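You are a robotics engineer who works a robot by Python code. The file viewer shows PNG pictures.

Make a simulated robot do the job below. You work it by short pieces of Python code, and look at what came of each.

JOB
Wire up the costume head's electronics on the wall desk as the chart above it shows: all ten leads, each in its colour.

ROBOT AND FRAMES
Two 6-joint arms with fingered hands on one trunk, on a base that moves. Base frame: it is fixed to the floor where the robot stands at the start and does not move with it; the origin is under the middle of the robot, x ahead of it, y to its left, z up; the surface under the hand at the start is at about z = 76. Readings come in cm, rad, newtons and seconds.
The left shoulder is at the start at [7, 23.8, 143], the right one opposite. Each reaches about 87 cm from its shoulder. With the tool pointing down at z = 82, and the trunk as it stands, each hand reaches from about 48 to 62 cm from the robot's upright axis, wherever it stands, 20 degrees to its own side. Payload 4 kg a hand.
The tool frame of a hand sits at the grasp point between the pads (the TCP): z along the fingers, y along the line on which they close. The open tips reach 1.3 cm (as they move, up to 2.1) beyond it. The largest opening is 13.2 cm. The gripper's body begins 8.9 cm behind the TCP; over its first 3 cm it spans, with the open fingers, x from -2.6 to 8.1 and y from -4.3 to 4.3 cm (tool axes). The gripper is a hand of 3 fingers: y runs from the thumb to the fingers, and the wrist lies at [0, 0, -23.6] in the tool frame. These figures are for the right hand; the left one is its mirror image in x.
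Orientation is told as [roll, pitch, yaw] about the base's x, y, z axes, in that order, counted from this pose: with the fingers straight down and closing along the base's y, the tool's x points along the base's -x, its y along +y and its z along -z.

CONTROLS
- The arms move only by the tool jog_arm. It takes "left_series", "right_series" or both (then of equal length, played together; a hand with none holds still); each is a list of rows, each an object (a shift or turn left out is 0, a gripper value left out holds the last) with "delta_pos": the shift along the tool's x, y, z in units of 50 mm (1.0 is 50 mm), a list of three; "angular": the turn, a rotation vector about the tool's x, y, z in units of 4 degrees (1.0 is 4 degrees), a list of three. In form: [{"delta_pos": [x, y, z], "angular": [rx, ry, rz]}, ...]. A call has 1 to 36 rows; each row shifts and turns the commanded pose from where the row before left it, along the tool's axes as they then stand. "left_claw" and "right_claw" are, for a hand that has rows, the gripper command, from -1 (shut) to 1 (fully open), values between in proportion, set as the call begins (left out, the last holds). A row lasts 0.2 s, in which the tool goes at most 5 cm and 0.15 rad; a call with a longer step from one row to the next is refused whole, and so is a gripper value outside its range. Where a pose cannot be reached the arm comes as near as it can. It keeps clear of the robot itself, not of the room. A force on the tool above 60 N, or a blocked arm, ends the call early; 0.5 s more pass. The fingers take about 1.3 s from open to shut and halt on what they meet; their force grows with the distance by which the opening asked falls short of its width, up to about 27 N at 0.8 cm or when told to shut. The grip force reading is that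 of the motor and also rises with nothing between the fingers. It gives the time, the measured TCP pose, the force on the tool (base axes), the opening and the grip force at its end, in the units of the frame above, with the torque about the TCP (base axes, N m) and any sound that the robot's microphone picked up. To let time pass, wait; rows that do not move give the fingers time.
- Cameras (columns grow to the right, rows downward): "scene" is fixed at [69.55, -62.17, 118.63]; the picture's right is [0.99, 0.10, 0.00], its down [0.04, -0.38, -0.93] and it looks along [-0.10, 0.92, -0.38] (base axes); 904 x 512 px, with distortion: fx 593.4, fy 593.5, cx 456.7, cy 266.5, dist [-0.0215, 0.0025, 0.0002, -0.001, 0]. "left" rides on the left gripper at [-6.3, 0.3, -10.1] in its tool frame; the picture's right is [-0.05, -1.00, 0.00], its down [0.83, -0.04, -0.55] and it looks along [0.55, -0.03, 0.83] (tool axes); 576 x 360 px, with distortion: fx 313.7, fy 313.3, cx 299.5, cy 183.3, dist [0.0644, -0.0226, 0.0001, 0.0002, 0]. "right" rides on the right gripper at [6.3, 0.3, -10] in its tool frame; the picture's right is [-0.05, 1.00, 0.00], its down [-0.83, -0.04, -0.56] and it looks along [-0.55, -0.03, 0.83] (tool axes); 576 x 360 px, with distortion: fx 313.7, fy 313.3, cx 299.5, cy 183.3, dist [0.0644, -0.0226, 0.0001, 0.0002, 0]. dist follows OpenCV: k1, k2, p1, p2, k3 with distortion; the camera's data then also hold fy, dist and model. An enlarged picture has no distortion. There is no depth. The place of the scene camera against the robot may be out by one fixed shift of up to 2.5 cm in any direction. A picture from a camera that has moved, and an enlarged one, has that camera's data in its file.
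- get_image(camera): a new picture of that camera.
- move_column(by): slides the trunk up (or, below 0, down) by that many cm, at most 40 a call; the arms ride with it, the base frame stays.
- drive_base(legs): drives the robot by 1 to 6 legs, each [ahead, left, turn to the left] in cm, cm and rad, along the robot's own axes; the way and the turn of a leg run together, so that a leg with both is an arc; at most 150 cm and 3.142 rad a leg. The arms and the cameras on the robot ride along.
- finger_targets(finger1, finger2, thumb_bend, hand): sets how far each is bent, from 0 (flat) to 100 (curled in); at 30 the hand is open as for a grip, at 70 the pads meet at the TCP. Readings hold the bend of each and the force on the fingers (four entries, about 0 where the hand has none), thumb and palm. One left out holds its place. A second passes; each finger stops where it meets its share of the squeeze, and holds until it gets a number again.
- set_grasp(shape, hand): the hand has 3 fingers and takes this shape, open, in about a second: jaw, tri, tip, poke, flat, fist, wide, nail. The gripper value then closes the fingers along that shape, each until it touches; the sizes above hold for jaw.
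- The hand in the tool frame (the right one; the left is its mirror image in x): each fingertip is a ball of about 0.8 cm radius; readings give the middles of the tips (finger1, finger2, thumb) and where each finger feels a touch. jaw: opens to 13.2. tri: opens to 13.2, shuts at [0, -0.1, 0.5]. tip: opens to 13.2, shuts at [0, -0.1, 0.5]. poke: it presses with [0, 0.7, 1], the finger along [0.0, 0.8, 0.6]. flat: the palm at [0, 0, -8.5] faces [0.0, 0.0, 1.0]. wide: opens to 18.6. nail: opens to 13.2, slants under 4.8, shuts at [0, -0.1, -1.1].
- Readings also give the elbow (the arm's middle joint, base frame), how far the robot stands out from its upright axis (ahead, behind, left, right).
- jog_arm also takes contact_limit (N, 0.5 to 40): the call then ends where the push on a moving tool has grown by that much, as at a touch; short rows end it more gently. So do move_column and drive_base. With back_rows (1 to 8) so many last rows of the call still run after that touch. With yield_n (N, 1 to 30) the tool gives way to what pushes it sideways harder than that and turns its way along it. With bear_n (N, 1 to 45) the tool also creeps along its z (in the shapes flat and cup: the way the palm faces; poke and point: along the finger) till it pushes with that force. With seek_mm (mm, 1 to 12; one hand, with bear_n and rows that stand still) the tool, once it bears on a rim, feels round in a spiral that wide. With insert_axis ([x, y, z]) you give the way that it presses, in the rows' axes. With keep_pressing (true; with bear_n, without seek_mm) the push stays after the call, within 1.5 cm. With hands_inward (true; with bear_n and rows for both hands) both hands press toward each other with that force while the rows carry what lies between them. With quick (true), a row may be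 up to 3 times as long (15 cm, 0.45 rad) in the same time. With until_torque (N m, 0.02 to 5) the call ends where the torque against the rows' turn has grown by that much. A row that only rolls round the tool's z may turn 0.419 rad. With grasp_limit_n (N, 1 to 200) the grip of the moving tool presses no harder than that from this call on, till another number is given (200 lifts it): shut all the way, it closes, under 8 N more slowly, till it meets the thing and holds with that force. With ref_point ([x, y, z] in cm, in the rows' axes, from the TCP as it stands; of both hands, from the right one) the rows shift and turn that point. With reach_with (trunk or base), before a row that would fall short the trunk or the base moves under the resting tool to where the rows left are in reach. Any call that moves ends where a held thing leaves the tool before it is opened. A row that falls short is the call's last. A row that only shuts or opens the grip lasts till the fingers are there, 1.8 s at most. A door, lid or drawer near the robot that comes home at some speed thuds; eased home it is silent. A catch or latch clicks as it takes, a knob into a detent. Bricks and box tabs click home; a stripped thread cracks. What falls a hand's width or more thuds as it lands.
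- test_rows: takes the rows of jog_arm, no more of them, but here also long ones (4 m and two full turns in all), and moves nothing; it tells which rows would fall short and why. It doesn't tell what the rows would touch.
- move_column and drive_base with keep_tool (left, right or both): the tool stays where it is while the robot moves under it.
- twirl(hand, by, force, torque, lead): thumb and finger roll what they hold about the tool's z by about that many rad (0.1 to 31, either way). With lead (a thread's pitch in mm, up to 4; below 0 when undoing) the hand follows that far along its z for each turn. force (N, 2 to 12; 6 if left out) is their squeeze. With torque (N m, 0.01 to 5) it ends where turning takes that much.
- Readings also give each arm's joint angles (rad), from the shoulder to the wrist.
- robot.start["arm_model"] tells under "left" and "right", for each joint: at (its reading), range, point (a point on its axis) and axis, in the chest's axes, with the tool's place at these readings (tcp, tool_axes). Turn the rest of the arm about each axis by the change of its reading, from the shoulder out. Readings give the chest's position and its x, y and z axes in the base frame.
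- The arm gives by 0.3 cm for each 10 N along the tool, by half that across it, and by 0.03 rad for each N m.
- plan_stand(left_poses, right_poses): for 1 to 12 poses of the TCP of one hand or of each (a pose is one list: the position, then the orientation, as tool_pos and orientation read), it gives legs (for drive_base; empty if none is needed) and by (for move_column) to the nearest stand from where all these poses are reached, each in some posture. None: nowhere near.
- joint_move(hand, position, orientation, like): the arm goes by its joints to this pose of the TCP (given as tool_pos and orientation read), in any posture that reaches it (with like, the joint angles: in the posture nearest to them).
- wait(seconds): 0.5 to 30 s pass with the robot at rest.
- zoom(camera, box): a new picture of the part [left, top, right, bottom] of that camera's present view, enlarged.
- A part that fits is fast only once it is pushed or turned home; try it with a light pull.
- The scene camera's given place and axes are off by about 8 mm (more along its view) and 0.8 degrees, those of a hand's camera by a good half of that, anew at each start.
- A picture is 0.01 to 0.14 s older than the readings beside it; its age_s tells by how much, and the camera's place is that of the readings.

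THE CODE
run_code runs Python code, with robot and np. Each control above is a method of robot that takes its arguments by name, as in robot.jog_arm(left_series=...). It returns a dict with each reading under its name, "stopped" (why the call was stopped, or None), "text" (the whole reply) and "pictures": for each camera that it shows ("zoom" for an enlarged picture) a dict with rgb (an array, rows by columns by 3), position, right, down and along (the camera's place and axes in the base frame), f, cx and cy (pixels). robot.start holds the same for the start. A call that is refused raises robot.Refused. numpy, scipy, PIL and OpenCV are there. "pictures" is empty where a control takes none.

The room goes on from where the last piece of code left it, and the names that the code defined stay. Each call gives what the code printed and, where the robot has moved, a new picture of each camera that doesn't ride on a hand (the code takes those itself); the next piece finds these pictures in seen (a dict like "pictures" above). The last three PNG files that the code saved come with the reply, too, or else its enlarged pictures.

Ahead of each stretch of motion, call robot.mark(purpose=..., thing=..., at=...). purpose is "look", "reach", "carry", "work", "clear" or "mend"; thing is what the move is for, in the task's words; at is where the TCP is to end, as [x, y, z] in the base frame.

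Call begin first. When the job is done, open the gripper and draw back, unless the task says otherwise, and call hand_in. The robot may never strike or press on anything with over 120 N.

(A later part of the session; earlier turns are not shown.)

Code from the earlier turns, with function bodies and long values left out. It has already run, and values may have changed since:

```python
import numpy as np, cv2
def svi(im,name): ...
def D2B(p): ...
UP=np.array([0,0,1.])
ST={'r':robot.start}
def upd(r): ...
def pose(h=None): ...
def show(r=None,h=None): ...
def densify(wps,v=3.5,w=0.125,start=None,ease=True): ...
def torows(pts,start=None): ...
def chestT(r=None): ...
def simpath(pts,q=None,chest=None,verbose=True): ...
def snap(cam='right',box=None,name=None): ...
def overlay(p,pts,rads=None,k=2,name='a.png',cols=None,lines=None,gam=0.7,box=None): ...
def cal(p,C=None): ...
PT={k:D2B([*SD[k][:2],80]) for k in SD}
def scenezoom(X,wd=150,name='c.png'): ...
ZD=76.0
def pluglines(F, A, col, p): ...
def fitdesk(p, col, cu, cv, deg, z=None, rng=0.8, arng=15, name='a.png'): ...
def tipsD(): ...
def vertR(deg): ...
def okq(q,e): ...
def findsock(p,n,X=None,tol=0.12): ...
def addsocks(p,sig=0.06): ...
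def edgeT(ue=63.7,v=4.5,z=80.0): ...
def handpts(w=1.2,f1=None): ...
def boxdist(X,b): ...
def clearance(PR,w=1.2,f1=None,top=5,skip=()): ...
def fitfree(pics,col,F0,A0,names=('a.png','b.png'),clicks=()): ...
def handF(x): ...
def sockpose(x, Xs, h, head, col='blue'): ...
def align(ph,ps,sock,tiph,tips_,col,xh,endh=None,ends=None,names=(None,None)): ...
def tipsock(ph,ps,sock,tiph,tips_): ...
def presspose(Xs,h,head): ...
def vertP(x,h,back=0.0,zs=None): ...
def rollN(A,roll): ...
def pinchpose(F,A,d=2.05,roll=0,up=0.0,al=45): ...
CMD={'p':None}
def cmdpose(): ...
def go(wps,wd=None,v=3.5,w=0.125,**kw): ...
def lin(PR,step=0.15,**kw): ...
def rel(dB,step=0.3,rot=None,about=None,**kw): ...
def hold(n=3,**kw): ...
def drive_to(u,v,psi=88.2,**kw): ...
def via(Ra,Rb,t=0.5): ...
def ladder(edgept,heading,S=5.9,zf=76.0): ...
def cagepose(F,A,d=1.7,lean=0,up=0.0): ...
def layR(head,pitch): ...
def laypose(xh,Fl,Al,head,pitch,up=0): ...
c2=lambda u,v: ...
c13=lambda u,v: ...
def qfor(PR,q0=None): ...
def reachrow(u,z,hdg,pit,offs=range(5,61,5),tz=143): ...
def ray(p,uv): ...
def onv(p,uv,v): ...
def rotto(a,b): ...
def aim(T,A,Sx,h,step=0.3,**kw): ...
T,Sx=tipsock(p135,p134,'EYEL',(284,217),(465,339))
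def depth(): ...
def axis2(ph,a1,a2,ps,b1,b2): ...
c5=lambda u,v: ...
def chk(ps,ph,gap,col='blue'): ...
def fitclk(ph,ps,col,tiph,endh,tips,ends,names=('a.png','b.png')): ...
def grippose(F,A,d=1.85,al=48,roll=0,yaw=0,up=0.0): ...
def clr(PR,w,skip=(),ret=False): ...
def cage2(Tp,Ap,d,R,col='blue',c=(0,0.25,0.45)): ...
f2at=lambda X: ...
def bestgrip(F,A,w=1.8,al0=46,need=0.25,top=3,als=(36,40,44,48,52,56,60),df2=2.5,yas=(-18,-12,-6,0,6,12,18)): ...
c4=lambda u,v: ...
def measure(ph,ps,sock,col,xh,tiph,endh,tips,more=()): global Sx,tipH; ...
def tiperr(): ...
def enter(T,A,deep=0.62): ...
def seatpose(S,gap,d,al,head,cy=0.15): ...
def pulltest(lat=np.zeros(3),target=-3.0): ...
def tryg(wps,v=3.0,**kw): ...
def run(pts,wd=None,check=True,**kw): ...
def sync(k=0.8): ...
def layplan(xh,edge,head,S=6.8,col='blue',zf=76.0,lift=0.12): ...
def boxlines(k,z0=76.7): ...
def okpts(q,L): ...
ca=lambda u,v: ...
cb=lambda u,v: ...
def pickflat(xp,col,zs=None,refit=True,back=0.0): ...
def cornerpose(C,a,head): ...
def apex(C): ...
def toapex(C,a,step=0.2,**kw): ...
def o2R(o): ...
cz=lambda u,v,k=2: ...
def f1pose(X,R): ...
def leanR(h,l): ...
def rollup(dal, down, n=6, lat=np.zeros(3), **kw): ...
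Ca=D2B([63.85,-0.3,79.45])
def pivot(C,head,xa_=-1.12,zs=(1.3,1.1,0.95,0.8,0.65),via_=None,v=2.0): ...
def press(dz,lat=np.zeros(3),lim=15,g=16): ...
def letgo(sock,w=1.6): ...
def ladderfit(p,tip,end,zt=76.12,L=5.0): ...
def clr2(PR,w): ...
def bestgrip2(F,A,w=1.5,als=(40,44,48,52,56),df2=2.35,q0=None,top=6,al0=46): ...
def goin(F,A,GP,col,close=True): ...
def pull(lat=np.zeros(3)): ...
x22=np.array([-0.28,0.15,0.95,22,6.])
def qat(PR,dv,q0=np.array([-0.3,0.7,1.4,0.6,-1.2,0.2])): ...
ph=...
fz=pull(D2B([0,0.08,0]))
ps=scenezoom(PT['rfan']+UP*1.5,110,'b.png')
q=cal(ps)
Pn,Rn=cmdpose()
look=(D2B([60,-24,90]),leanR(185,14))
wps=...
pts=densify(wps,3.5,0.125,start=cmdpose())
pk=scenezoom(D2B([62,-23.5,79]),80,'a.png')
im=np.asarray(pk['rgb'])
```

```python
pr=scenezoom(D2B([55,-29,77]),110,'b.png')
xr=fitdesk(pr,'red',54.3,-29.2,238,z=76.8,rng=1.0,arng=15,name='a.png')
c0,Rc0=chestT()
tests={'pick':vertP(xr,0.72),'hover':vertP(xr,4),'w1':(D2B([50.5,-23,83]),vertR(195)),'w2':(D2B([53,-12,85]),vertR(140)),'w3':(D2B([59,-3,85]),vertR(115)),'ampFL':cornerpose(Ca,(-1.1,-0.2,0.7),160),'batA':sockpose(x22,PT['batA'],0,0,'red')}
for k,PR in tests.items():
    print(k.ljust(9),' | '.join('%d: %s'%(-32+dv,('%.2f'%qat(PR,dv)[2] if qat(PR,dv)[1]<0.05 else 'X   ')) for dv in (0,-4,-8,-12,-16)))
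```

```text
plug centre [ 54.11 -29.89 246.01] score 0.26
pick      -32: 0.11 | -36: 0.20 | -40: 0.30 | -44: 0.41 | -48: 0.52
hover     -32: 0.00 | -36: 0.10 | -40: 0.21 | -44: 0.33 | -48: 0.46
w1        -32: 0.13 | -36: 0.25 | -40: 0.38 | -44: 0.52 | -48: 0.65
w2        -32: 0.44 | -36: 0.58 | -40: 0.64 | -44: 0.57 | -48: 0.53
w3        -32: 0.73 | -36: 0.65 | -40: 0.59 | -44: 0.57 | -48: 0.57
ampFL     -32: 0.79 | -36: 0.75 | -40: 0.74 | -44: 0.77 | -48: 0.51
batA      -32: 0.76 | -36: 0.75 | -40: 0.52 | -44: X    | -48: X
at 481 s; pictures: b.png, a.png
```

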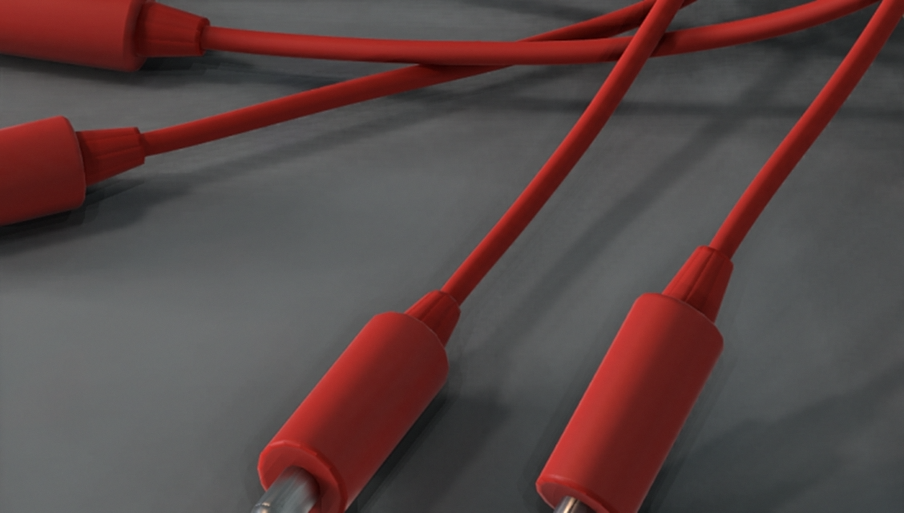

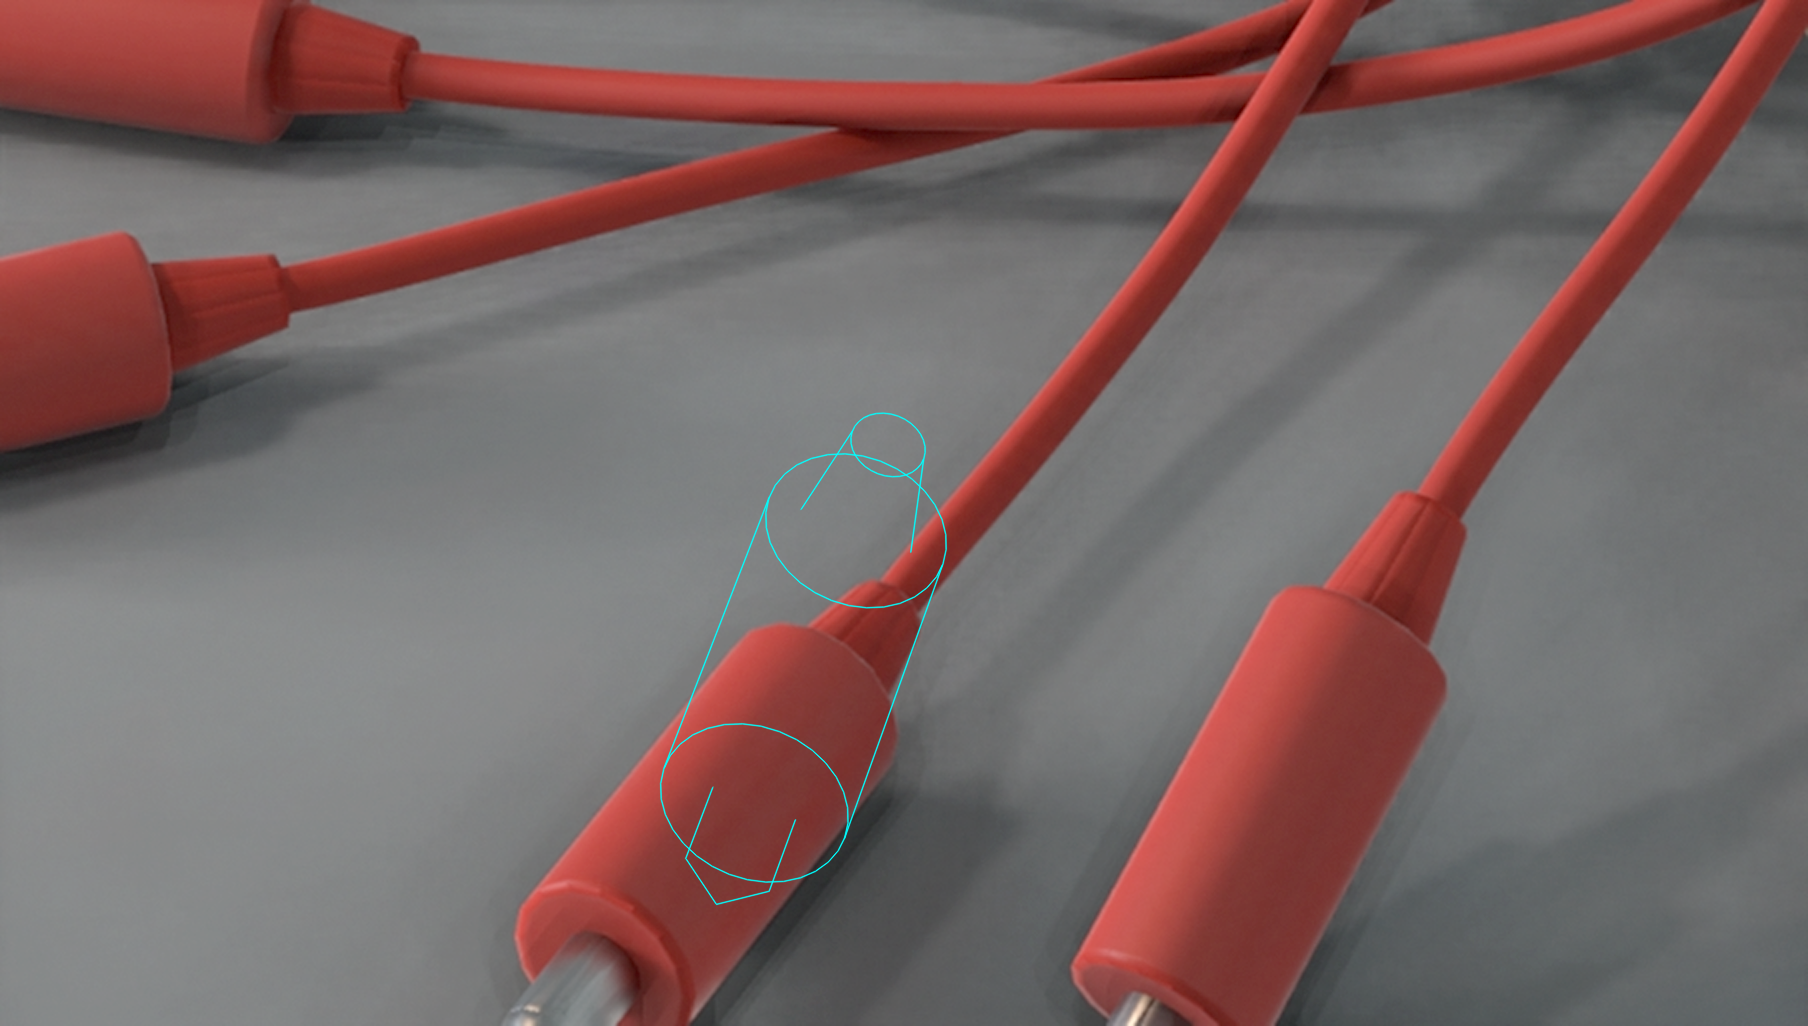

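```python
xr=fitdesk(pr,'red',53.3,-31.4,232,z=76.8,rng=0.75,arng=8,name=None)
DV=10.7
Pn,Rn=cmdpose();hov=(vertP(xr+[0,DV,0],6.0)[0],vertR(xr[2]))
wps=[(Pn-Rn[:,2]*2.5+UP*0.3,Rn),(Pn-Rn[:,2]*5.5+UP*0.3+D2B([-0.7,0,0]),leanR(135,32)),(D2B([67,-17,88]),leanR(160,30)),(D2B([57,-17,85.5]),leanR(205,12)),hov]
pts=densify(wps,3.5,0.125,start=cmdpose());simpath(pts);print(robot.test_rows(right_series=torows(pts,cmdpose()))['text'][:100])
robot.mark(purpose='reach',thing='red lead on top of the bunch',at=vertP(xr,0.72)[0].round(1).tolist())
r=tryg(wps,v=3.5,wd=1.5)
r=drive_to(13.2,-31.8-DV)
ph=snap('right');x=fitdesk(ph,'red',xr[0],xr[1],xr[2],z=76.8,rng=0.75,arng=8)
```

```text
plug centre [ 53.24 -31.34 231.59] score 0.67
sim n 19 err 0.01 marg [0.18 1.15 0.46 2.   0.61 1.97] maxdq 0.17 min|q5| 0.93 qend [-0.96  0.75  1.96  0.51 -0.93 -0.6 ]
every row is in reach
right fingertips at the last pose, as now bent (base frame): [[55.2, -3.7, 81.
sim n 19 err 0.01 marg [0.18 1.15 0.46 2.   0.61 1.97] maxdq 0.17 min|q5| 0.93 qend [-0.96  0.75  1.96  0.51 -0.93 -0.6 ]
min clr (np.float64(2.654467027275891), ('f2nail', 'Prfan'))
t 485.4 stop None | D [ 53.24 -20.64  82.52] o [-0.001, -0.001, 1.215] F [-0.9 -0.1  1. ] w 1.56 gf 0.1 ff [0.1, 0.1, 0.1, 0.0, 0.0, 0.0] q [-0.97  0.77  1.96  0.51 -0.92 -0.59]
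   lag [ 0.02 -0.02  0.05]
base [ 13.7 -42.5   0. ] 88.0
t 487.2 stop None | D [ 53.52 -31.38  82.55] o [0.001, -0.001, 1.208] F [-1.3 -0.5 -0.1] w 1.56 gf 0.1 ff [0.0, 0.0, 0.0, 0.0, 0.0, 0.0] q [-0.97  0.77  1.96  0.51 -0.92 -0.59]
plug centre [ 53.27 -31.19 230.83] score 0.55
at 487 s; pictures: scene, a.png
```

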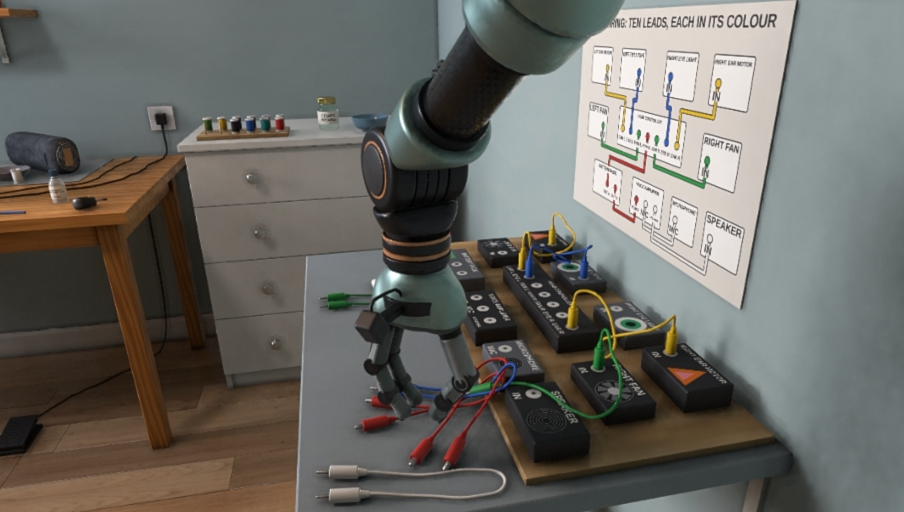

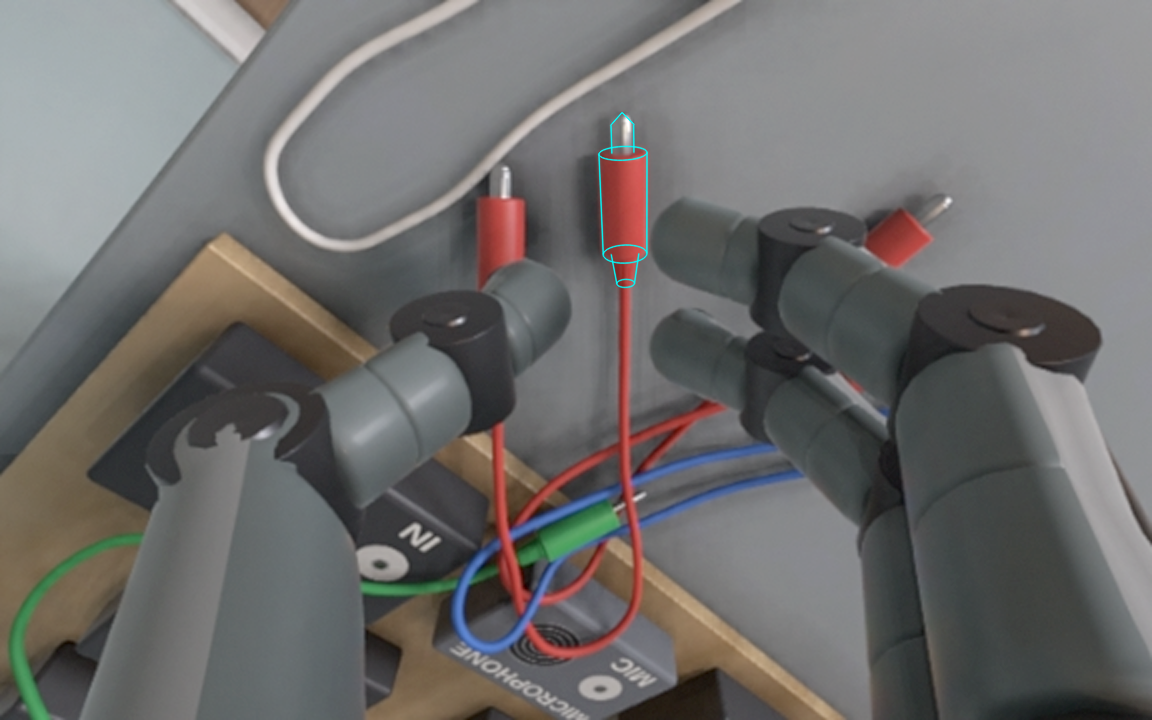

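```python
def pickflat(xp,col,zs=None,refit=True,back=0.0,zc=0.6):
    zs_=ZD if zs is None else zs
    go([vertP(xp,2.3,back,zs)],v=1.0)
    if refit:
        x2=fitdesk(snap('right'),col,xp[0],xp[1],xp[2],z=zs_+zc,rng=0.25,arng=0,name=None)
        if np.linalg.norm(x2[:2]-xp[:2])>0.45 or abs(x2[2]-xp[2])>12: raise RuntimeError('plug moved')
        xp=x2
    Pa,Ra=cmdpose();P1,R1=vertP(xp,0.72,back,zs);Pm=P1+UP*(Pa[2]-P1[2]-0.25)
    run([(Pm,R1)]+[(Pm+(P1-Pm)*t,R1) for t in (0.25,0.5,0.75,1)],contact_limit=4)
    P,R=pose();c=R.T@(D2B([xp[0],xp[1],zs_+0.6])-P);print('plug in tool',c.round(2))
    if c[2]>1.15: raise RuntimeError('stopped high')
    hold(2,bear_n=3)
    hold(1,right_claw=-1,grasp_limit_n=5,bear_n=3)
    print(ST['r']['right_fingertips'],ST['r'].get('right_touch'))
    if min(ST['r']['right_finger forces'][:2])<0.5:
        Pn,Rn=pose();run([(Pn+UP*0.03,Rn),(Pn+UP*0.06,Rn),(Pn+UP*0.06,Rn)],wd=0,grasp_limit_n=5)
        if min(ST['r']['right_finger forces'][:2])<0.5: raise RuntimeError('no grip')
pickflat(x,'red',zc=0.8)
robot.mark(purpose='work',thing='red lead: draw it out of the tangle',at=D2B([59,-3,85]).round(1).tolist())
Pn,Rn=pose()
r=tryg([(Pn+UP*1.5,Rn),(D2B([51,-28,82.0]),vertR(215)),(D2B([50.5,-21,84]),vertR(185)),(D2B([54.5,-12,85]),vertR(140))],v=2.0)
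print(ST['r']['right_fingertips'],ST['r'].get('right_touch'))
ph=snap('right',name='a.png');pw=scenezoom(D2B([59,-20,79]),220,'b.png')
```

```text
t 488.7 stop None | D [ 53.3  -31.33  78.79] o [0.0, -0.001, 1.199] F [-0.6  0.1 -0.6] w 1.56 gf 0.1 ff [0.0, 0.1, 0.1, 0.0, 0.0, 0.0] q [-0.86  0.61  1.82  0.48 -0.92 -0.74]
   lag [ 0.05 -0.16  0.02]
plug centre [ 53.29 -31.29 230.68] score 0.54
t 490.4 stop stopped in row 5 (right hand): the force on the tool changed by as much as was asked; the commanded pose now lies on the row's line, as far along as the tool got | D [ 53.28 -31.06  77.4 ] o [0.0, -0.001, 1.199] F [-0.1 -1.   2.7] w 1.61 gf 0.1 ff [1.2, 0.0, 0.0, 0.1, 0.8, 0.1] q [-0.83  0.56  1.77  0.48 -0.92 -0.79]
plug in tool [ 0.17 -0.15  0.8 ]
t 491.1 stop None | D [ 53.28 -31.06  77.45] o [-0.002, -0.001, 1.199] F [-0.1 -0.6  3.3] w 1.45 gf 0.1 ff [0.0, 0.0, 0.0, 0.0, 3.1, 0.0] q [-0.83  0.57  1.77  0.48 -0.92 -0.78]
t 492.0 stop None | D [ 53.31 -31.02  77.44] o [0.0, -0.001, 1.199] F [ 0.6 -0.5  0.7] w 0.86 gf 4.8 ff [2.2, 2.1, 0.0, 0.1, 4.5, 0.0] q [-0.83  0.57  1.77  0.48 -0.92 -0.78]
[[1.25, 1.25, 0.46], [-1.12, 1.32, 0.48], [-0.07, -1.17, 0.36]] [[1.09, 0.59, 0.72], [-1.2, 0.62, 0.62], [-0.06, -0.49, 0.56]]
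sim n 15 err 0.01 marg [0.28 0.97 0.54 2.31 0.61 2.24] maxdq 0.14 min|q5| 0.93 qend [-0.33  0.58  1.75  0.55 -1.4   0.77]
min clr (np.float64(3.8487603602051736), ('thnail', 'desk'))
t 495.5 stop None | D [ 54.48 -12.03  85.09] o [-0.003, -0.002, -0.384] F [-0.4 -0.2  0.8] w 0.8 gf 4.9 ff [2.3, 1.9, 0.0, 0.0, 4.4, 0.1] q [-0.34  0.59  1.76  0.56 -1.4   0.77]
   lag [-0.02 -0.03  0.09]
[[1.25, 1.25, 0.46], [-1.12, 1.32, 0.48], [-0.07, -1.17, 0.36]] [[1.09, 0.62, 0.64], [-1.21, 0.57, 0.71], [0.03, -0.57, 0.57]]
at 496 s; pictures: scene, a.png, b.png
```

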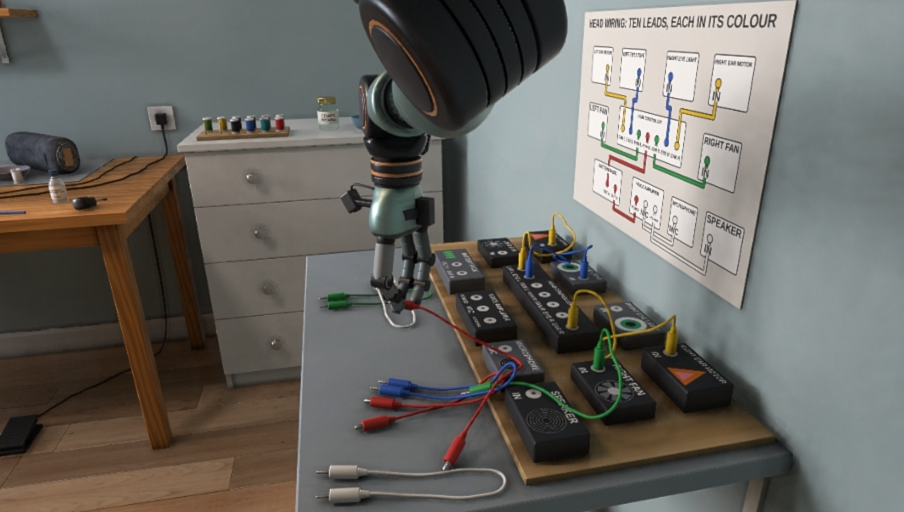

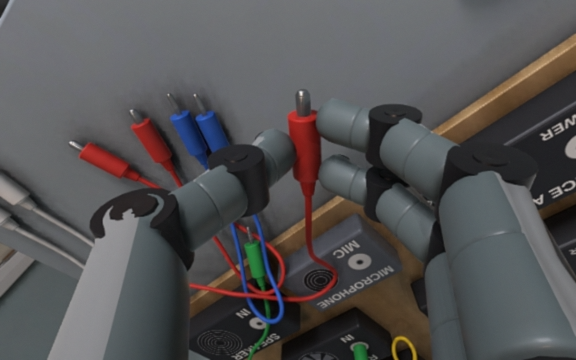

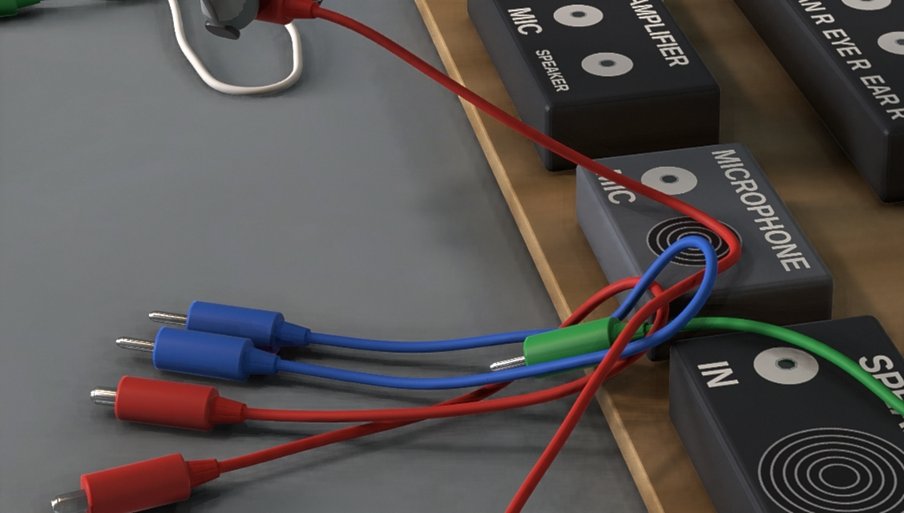

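```python
r=tryg([(D2B([58,-6,84.5]),vertR(120)),(D2B([60,0,84.0]),vertR(108))],v=1.3)
print(ST['r']['right_fingertips'],ST['r'].get('right_touch'))
ph=snap('right',name='a.png');pw=scenezoom(D2B([59,-20,79]),220,'b.png')
```

```text
sim n 12 err 0.01 marg [0.84 0.89 0.78 2.29 0.58 1.93] maxdq 0.06 min|q5| 1.40 qend [ 0.13  0.49  1.24  0.49 -1.41  1.07]
min clr (np.float64(3.746245837548705), ('f2nail', 'amp'))
t 498.4 stop None | D [60.    0.03 83.84] o [0.0, -0.001, -0.941] F [0.1 0.2 0.6] w 0.81 gf 5.0 ff [2.2, 1.8, 0.0, 0.0, 4.3, 0.0] q [ 0.13  0.49  1.24  0.49 -1.41  1.07]
   lag [-0.    0.03 -0.16]
[[1.25, 1.25, 0.46], [-1.12, 1.32, 0.48], [-0.07, -1.17, 0.36]] [[1.08, 0.55, 0.65], [-1.13, 0.74, 0.69], [-0.06, -0.62, 0.61]]
at 498 s; pictures: scene, a.png, b.png
```

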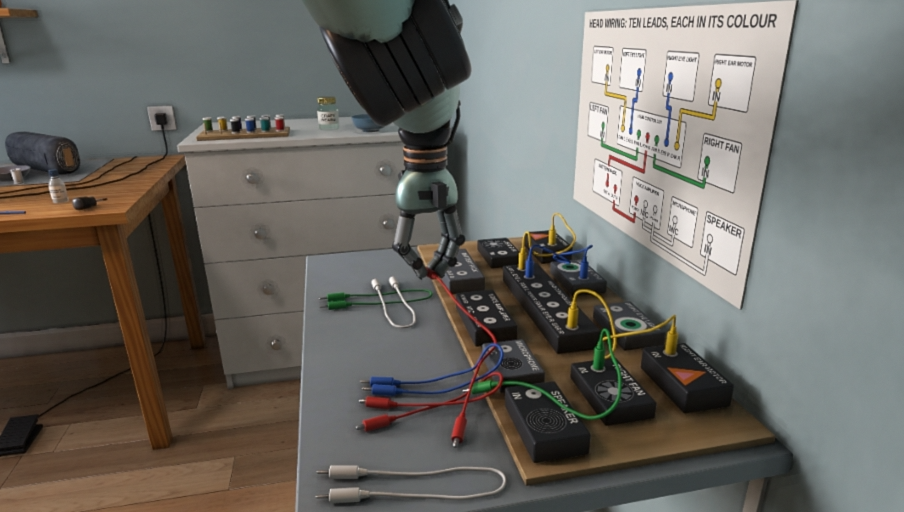

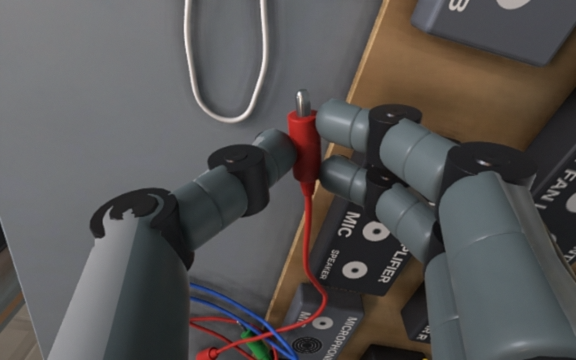

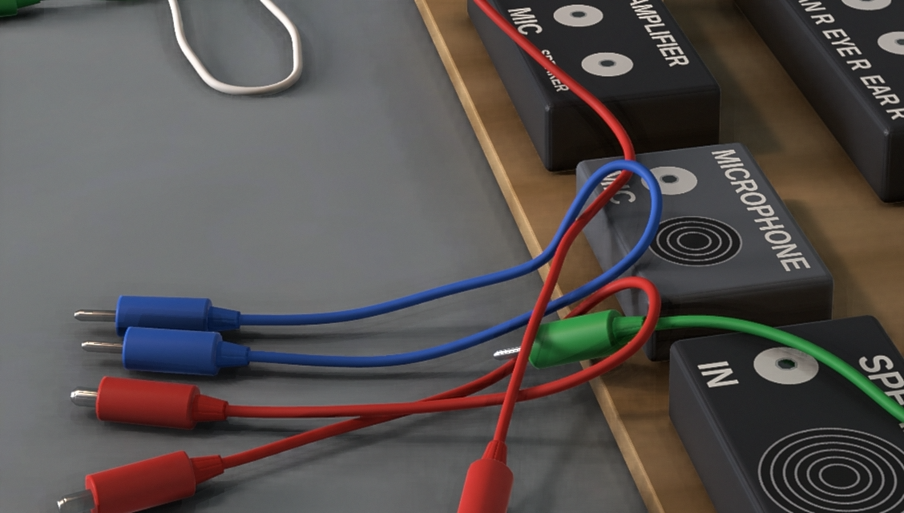

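```python
r=drive_to(13.3,-30.5)
print(ST['r']['right_fingertips'],ST['r'].get('right_touch'))
pw=scenezoom(D2B([58,-14,79]),240,'b.png')
```

```text
base [ 13.3 -30.3   0. ] 88.3
t 500.4 stop None | D [59.27 12.14 83.85] o [0.0, -0.004, -0.937] F [-0.1 -0.9  0. ] w 0.81 gf 5.4 ff [2.3, 1.8, 0.1, 0.0, 4.2, 0.0] q [ 0.13  0.49  1.25  0.49 -1.41  1.07]
[[1.25, 1.25, 0.46], [-1.12, 1.32, 0.48], [-0.07, -1.17, 0.36]] [[1.02, 0.64, 0.62], [-1.18, 0.56, 0.68], [-0.07, -0.45, 0.57]]
at 500 s; pictures: scene, b.png
```

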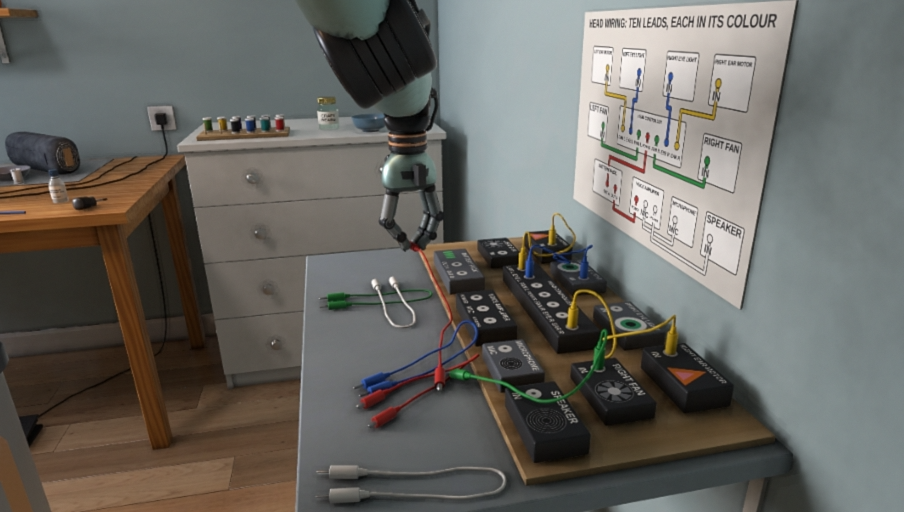

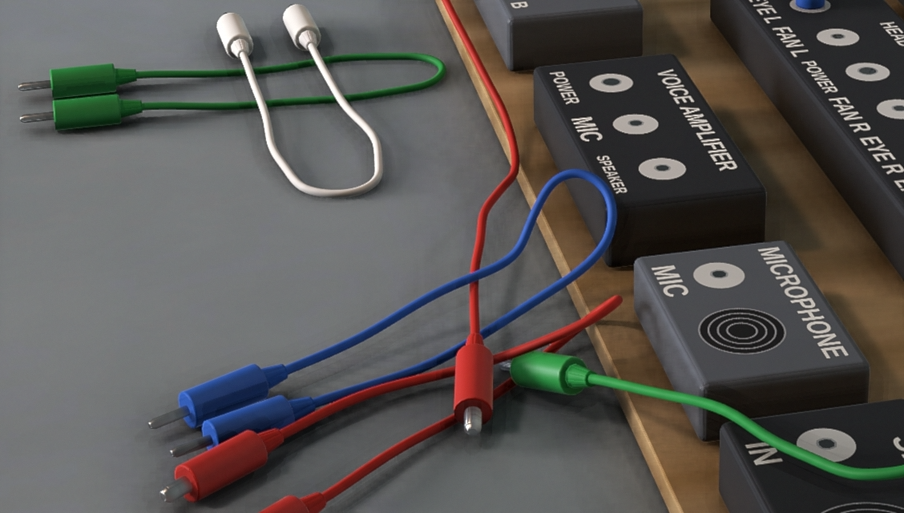

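```python
r=drive_to(13.3,-21.3)
print(ST['r']['right_fingertips'],ST['r'].get('right_touch'))
pw=scenezoom(D2B([58,-11,79]),240,'b.png')
```

```text
base [ 13.2 -21.4   0. ] 88.2
t 504.6 stop None | D [59.19 21.2  83.92] o [0.0, -0.004, -0.937] F [-0.6 -0.2  0.9] w 0.8 gf 4.7 ff [2.2, 1.9, 0.0, 0.0, 4.1, 0.0] q [ 0.13  0.49  1.25  0.49 -1.41  1.07]
[[1.25, 1.25, 0.46], [-1.12, 1.32, 0.48], [-0.07, -1.17, 0.36]] [[1.08, 0.62, 0.77], [-1.17, 0.6, 0.64], [-0.02, -0.48, 0.65]]
at 505 s; pictures: scene, b.png
```

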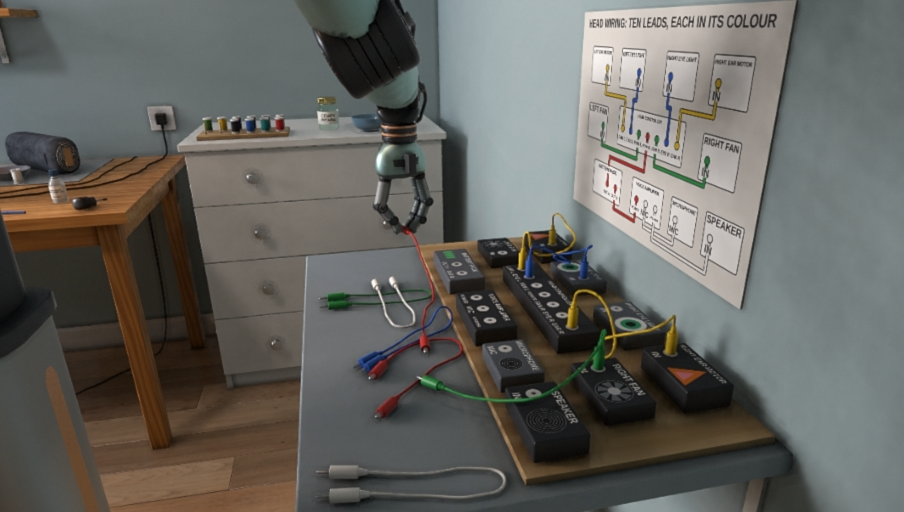

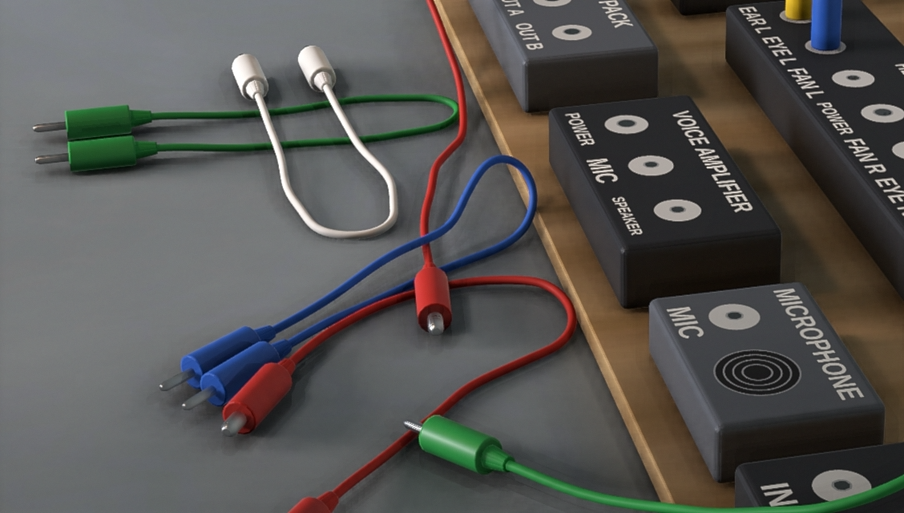

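```python
for X in ([59,18,92],[58.5,13,99],[58,8,104],[58,8,108],[58,12,106]):
    print(X,['%.2f/%.2f'%qfor((D2B(X),leanR(h,l)))[1:] for h,l in ((108,0),(130,10),(150,20),(160,30))])
```

```text
[59, 18, 92] ['0.00/0.43', '0.00/0.24', '0.00/0.18', '0.00/0.20']
[58.5, 13, 99] ['0.00/0.55', '0.00/0.16', '0.25/0.00', '1.05/0.00']
[58, 8, 104] ['5.75/0.33', '0.05/0.37', '0.00/0.00', '6.17/0.00']
[58, 8, 108] ['7.01/0.27', '2.52/0.31', '0.00/0.01', '10.49/0.00']
[58, 12, 106] ['2.52/0.41', '0.00/0.16', '5.30/0.00', '8.68/0.00']
at 505 s; pictures: none, as the robot has not moved
```

```python
r=tryg([(D2B([59,18.5,91]),vertR(110)),(D2B([58.5,12.5,99]),leanR(115,3))],v=2.0)
print(ST['r']['right_fingertips'],ST['r'].get('right_touch'))
pw=scenezoom(D2B([57,-9,80]),200,'b.png')
print([l for l in ST['r']['text'].split('\n') if 'chest' in l or 'column' in l or 'trunk' in l])
```

```text
sim n 10 err 0.00 marg [0.89 0.9  0.57 1.9  0.38 1.58] maxdq 0.10 min|q5| 1.44 qend [-0.26  1.02  1.94  0.96 -1.57  1.42]
min clr (np.float64(8.444222970455964), ('f2nail', 'bat'))
t 509.4 stop None | D [58.59 12.56 99.02] o [0.004, -0.051, -0.824] F [ 0.2 -0.6 -0.7] w 0.87 gf 4.9 ff [2.3, 2.0, 0.0, 0.0, 4.3, 0.0] q [-0.27  1.04  1.95  0.98 -1.55  1.43]
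   lag [0.09 0.06 0.02]
[[1.25, 1.25, 0.46], [-1.22, 1.26, 0.45], [-0.07, -1.17, 0.36]] [[1.11, 0.6, 0.76], [-1.21, 0.57, 0.55], [0.0, -0.49, 0.61]]
['trunk travel left (down, up): [-87.5, 6.5]', 'chest position: [19.0, -16.11, 142.97]', 'chest axes: [[-0.282, 0.9594, -0.0014], [-0.9594, -0.282, 0.0003], [-0.0001, 0.0014, 1.0]]']
at 509 s; pictures: scene, b.png
```

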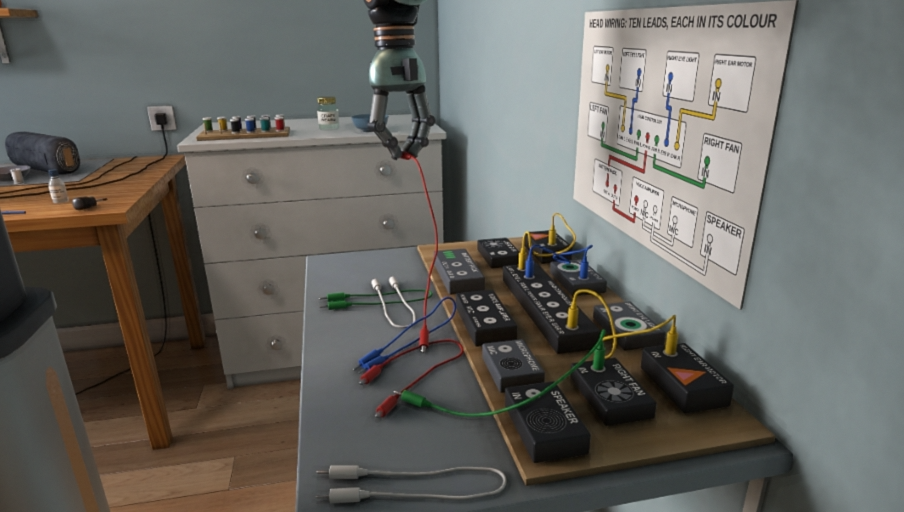

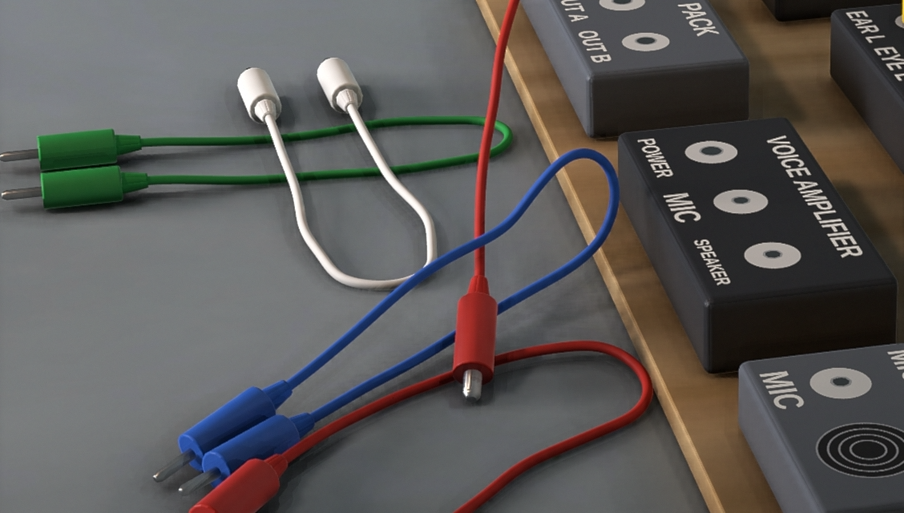

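```python
r=tryg([(D2B([58.2,10,102.8]),leanR(126,7))],v=1.5)
r=upd(robot.move_column(by=6.3));CMD['p']=None;show()
print(ST['r']['right_fingertips'],ST['r'].get('right_touch'))
pw=scenezoom(D2B([57,-3,81]),200,'b.png')
```

```text
sim n 5 err 0.01 marg [0.8  1.32 0.44 1.76 0.43 1.59] maxdq 0.06 min|q5| 1.54 qend [-0.35  1.25  2.07  1.1  -1.54  1.4 ]
min clr (9, None)
t 511.2 stop None | D [ 58.23   9.91 102.84] o [-0.006, -0.123, -0.628] F [ 0.4 -0.3  0.3] w 0.87 gf 4.5 ff [2.2, 1.7, 0.0, 0.1, 4.2, 0.1] q [-0.39  1.31  2.08  1.15 -1.48  1.42]
   lag [ 0.03 -0.09  0.04]
t 512.8 stop the held thing left the tool; the commanded pose is now the measured one | D [ 58.19  10.05 109.13] o [-0.009, -0.12, -0.63] F [ 0.8  0.1 -0.3] w 0.0 gf 4.5 ff [0.0, 0.0, 0.0, 0.0, 0.1, 0.0] q [-0.39  1.33  2.08  1.16 -1.46  1.42]
   >> heard: thud
   >> stopped: the held thing left the tool; the commanded pose is now the measured one
[[1.23, 0.65, 0.55], [-1.23, 0.66, 0.46], [0.03, -0.68, 0.34]] None
at 513 s; pictures: scene, b.png
```

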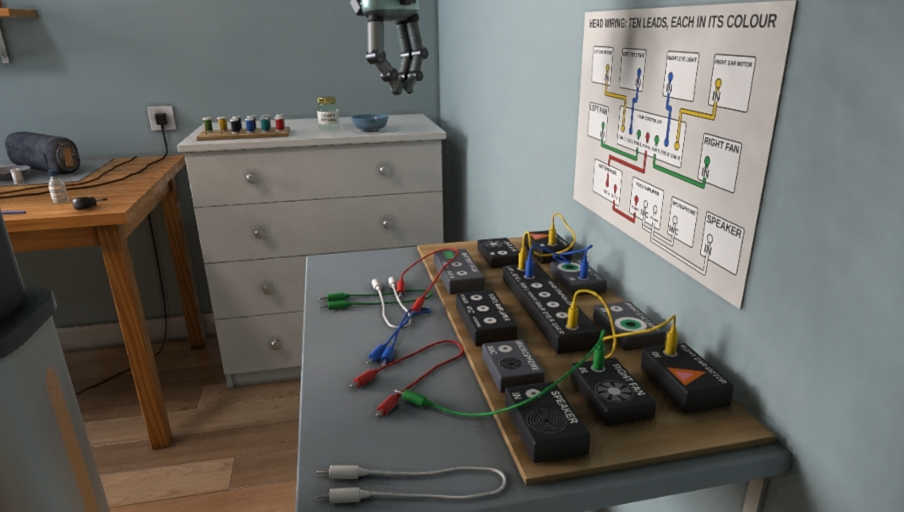

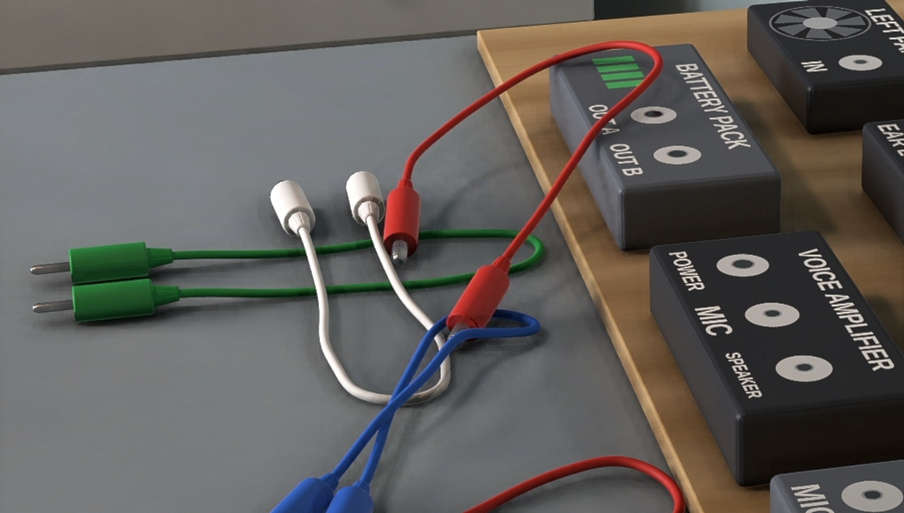

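```python
ph=snap('right',name='a.png');pw=scenezoom(D2B([54,-8,77]),300,'b.png');pz=scenezoom(D2B([58,5,77]),100,'c.png')
```

```text
at 516 s; pictures: a.png, b.png, c.png
```

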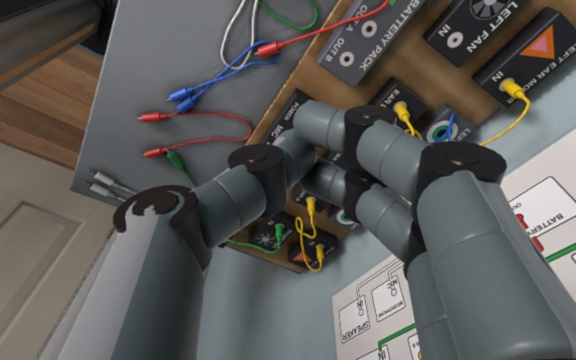

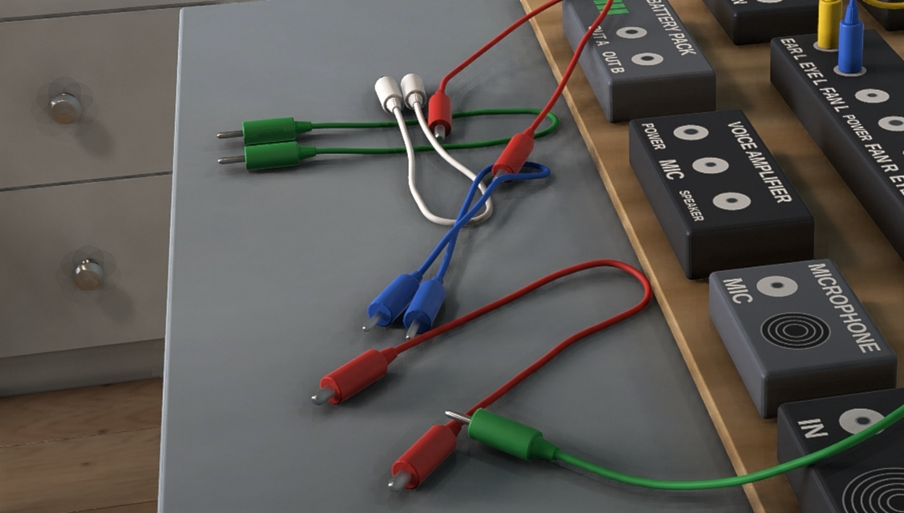

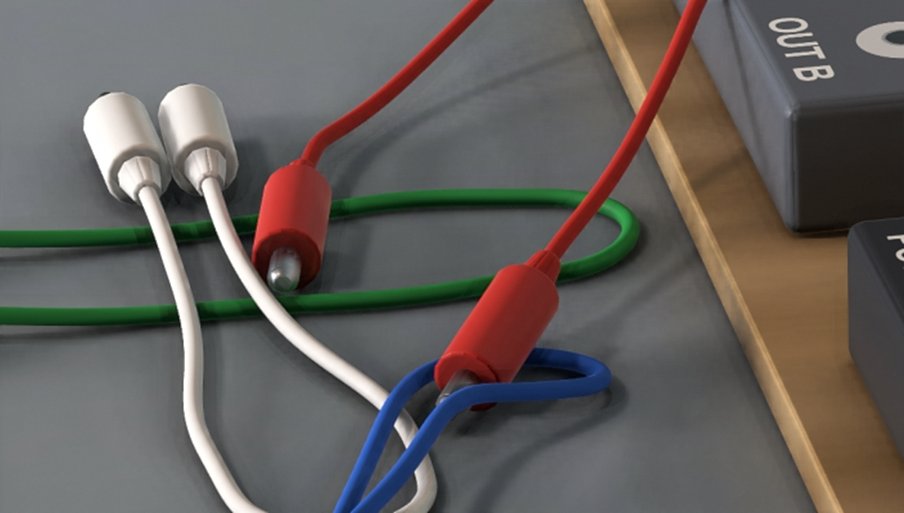

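```python
z=robot.zoom(camera='scene',box=[150,150,750,490])
from PIL import Image
Image.fromarray(z['pictures']['zoom']['rgb']).save('a.png')
```

```text
sv (p, name)
zoom (cam, box, name)
img (cam, name=None)
camR (p)
K_of (p)
D_of (p)
proj (p, X)
ray (p, uv)
onz (p, uv, z)
topview (p, z, xr, yr, s=20, grid=5)
svi (im, name)
crop (p, box, k, name)
least_squares (fun, x0, jac='2-point', bounds=(-inf, inf), method='trf', ftol=1e-08, xtol=1e-08, gtol=1e-08, x_scale=None, loss='linear', f_scale=1.0, diff_step=None, tr_solver=None, tr_options=None, jac_sparsity=None, max_nfev=None, verbose=0, args=(), kwargs=None, callback=None, workers=None)
tri (obs)
ringfit (p, uv, rad, show=False)
rv (a)
rod (ax, t)
fk (h, q6, jac=False)
ik (h, P, R, q0, it=40)
margin (h, q)
o2R (o)
R2o (R)
Rz (a)
D2B (p)
B2D (p)
toolR (h, zdir, camdir)
hd (deg)
pickR (h, pindeg, al=45)
insR (h, headdeg, al=45)
tochest (P, R, stand)
allik (h, P, R, n=12)
topD (p, z, ur, vr, s=16, grid=5, gam=0.8)
upd (r)
pose (h=None)
show (r=None, h=None)
densify (wps, v=3.5, w=0.125, start=None, ease=True)
torows (pts, start=None)
chestT (r=None)
simpath (pts, q=None, chest=None, verbose=True)
claw (wd)
go (wps, wd=None, v=3.5, w=0.125, **kw)
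standT (u, v, psi, z)
snap (cam='right', box=None, name=None)
test (wps, v=3.5, w=0.125)
overlay (p, pts, rads=None, k=2, name='a.png', cols=None, lines=None, gam=0.7, box=None)
tw (p, X)
cal (p, C=None)
fproj (p, X)
bundle (verbose=True)
tplane (p, uv, x)
pinch (T=(0, -1.24, 0.36), F=(-1.17, 1.24, 0.5), al=45)
toolpose (X, N, P, gc=None, gr=None)
pickP (Xd, pin, pitch=0, roll=6)
insP (Xd, head)
okq (q, e)
solve (PR, stand, seeds=([0.2, 0.3, 1, 0, -1.2, -1.6], [0.2, 0.6, 1, 1.2, -1.2, 0], [0.2, 0.6, 1, -1.2, -1.2, 1]))
drive_to (u, v, psi=88.2, **kw)
scenezoom (X, wd=150, name='c.png')
minimize (fun, x0, args=(), method=None, jac=None, hess=None, hessp=None, bounds=None, constraints=(), tol=None, callback=None, options=None)
map_coordinates (input, coordinates, output=None, order=3, mode='constant', cval=0.0, prefilter=True)
gaussian_filter (input, sigma, order=0, output=None, mode='reflect', cval=0.0, truncate=4.0, *, radius=None, axes=None)
colmap (p, col)
perp (A)
circ (c, A, r)
pluglines (F, A, col, p)
edgepts (F, A, p)
escore (m, p, F, A, eps=0.07)
axisD (deg, pitch=0)
fitdesk (p, col, cu, cv, deg, z=None, rng=0.8, arng=15, name='a.png')
fing (**k)
graspXd (x, back=0.4, h=1.0)
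lin (PR, step=0.15, **kw)
tipsD ()
hold (n=3, **kw)
vertR (deg)
vertP (x, h, back=0.0, zs=None)
diffshift (a, b, box)
plugpts (F, A, col)
ab2A (al, be)
fithand (pics, col, x0, clicks=(), names=('a.png', 'b.png'), coarse=True, k=2)
edgepose (ue, v, z, xe=-1.95, R=None, ye=-0.1, ze=1.2)
findsock (p, n, X=None, tol=0.12)
addsocks (p, sig=0.06)
edgeT (ue=63.7, v=4.5, z=80.0)
handpts (w=1.2, f1=None)
boxdist (X, b)
clearance (PR, w=1.2, f1=None, top=5, skip=())
fitfree (pics, col, F0, A0, names=('a.png', 'b.png'), clicks=())
handF (x)
sockpose (x, Xs, h, head, col='blue')
align (ph, ps, sock, tiph, tips_, col, xh, endh=None, ends=None, names=(None, None))
rel (dB, step=0.3, rot=None, about=None, **kw)
tipsock (ph, ps, sock, tiph, tips_)
presspose (Xs, h, head)
rollN (A, roll)
pinchpose (F, A, d=2.05, roll=0, up=0.0, al=45)
cmdpose ()
run (pts, wd=None, check=True, **kw)
_dt (u, v, psi=90, **kw)
via (Ra, Rb, t=0.5)
ladder (edgept, heading, S=5.9, zf=76.0)
cagepose (F, A, d=1.7, lean=0, up=0.0)
layR (head, pitch)
laypose (xh, Fl, Al, head, pitch, up=0)
c2 (u, v)
c13 (u, v)
qfor (PR, q0=None)
reachrow (u, z, hdg, pit, offs=range(5, 61, 5), tz=143)
onv (p, uv, v)
rotto (a, b)
aim (T, A, Sx, h, step=0.3, **kw)
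depth ()
axis2 (ph, a1, a2, ps, b1, b2)
c5 (u, v)
chk (ps, ph, gap, col='blue')
fitclk (ph, ps, col, tiph, endh, tips, ends, names=('a.png', 'b.png'))
grippose (F, A, d=1.85, al=48, roll=0, yaw=0, up=0.0)
clr (PR, w, skip=(), ret=False)
bestgrip (F, A, w=1.8, al0=46, need=0.25, top=3, als=(36, 40, 44, 48, 52, 56, 60), df2=2.5, yas=(-18, -12, -6, 0, 6, 12, 18))
cage2 (Tp, Ap, d, R, col='blue', c=(0, 0.25, 0.45))
f2at (X)
c4 (u, v)
measure (ph, ps, sock, col, xh, tiph, endh, tips, more=())
tiperr ()
enter (T, A, deep=0.62)
seatpose (S, gap, d, al, head, cy=0.15)
pulltest (lat=array([0., 0., 0.]), target=-3.0)
tryg (wps, v=3.0, **kw)
_run0 (pts, wd=None, check=True, **kw)
sync (k=0.8)
layplan (xh, edge, head, S=6.8, col='blue', zf=76.0, lift=0.12)
boxlines (k, z0=76.7)
okpts (q, L)
ca (u, v)
cb (u, v)
cornerpose (C, a, head)
apex (C)
toapex (C, a, step=0.2, **kw)
cz (u, v, k=2)
f1pose (X, R)
leanR (h, l)
rollup (dal, down, n=6, lat=array([0., 0., 0.]), **kw)
pivot (C, head, xa_=-1.12, zs=(1.3, 1.1, 0.95, 0.8, 0.65), via_=None, v=2.0)
press (dz, lat=array([0., 0., 0.]), lim=15, g=16)
pull (lat=array([0., 0., 0.]))
letgo (sock, w=1.6)
ladderfit (p, tip, end, zt=76.12, L=5.0)
clr2 (PR, w)
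bestgrip2 (F, A, w=1.5, als=(40, 44, 48, 52, 56), df2=2.35, q0=None, top=6, al0=46)
goin (F, A, GP, col, close=True)
qat (PR, dv, q0=array([-0.3,  0.7,  1.4,  0.6, -1.2,  0.2]))
at 518 s; pictures: a.png
```

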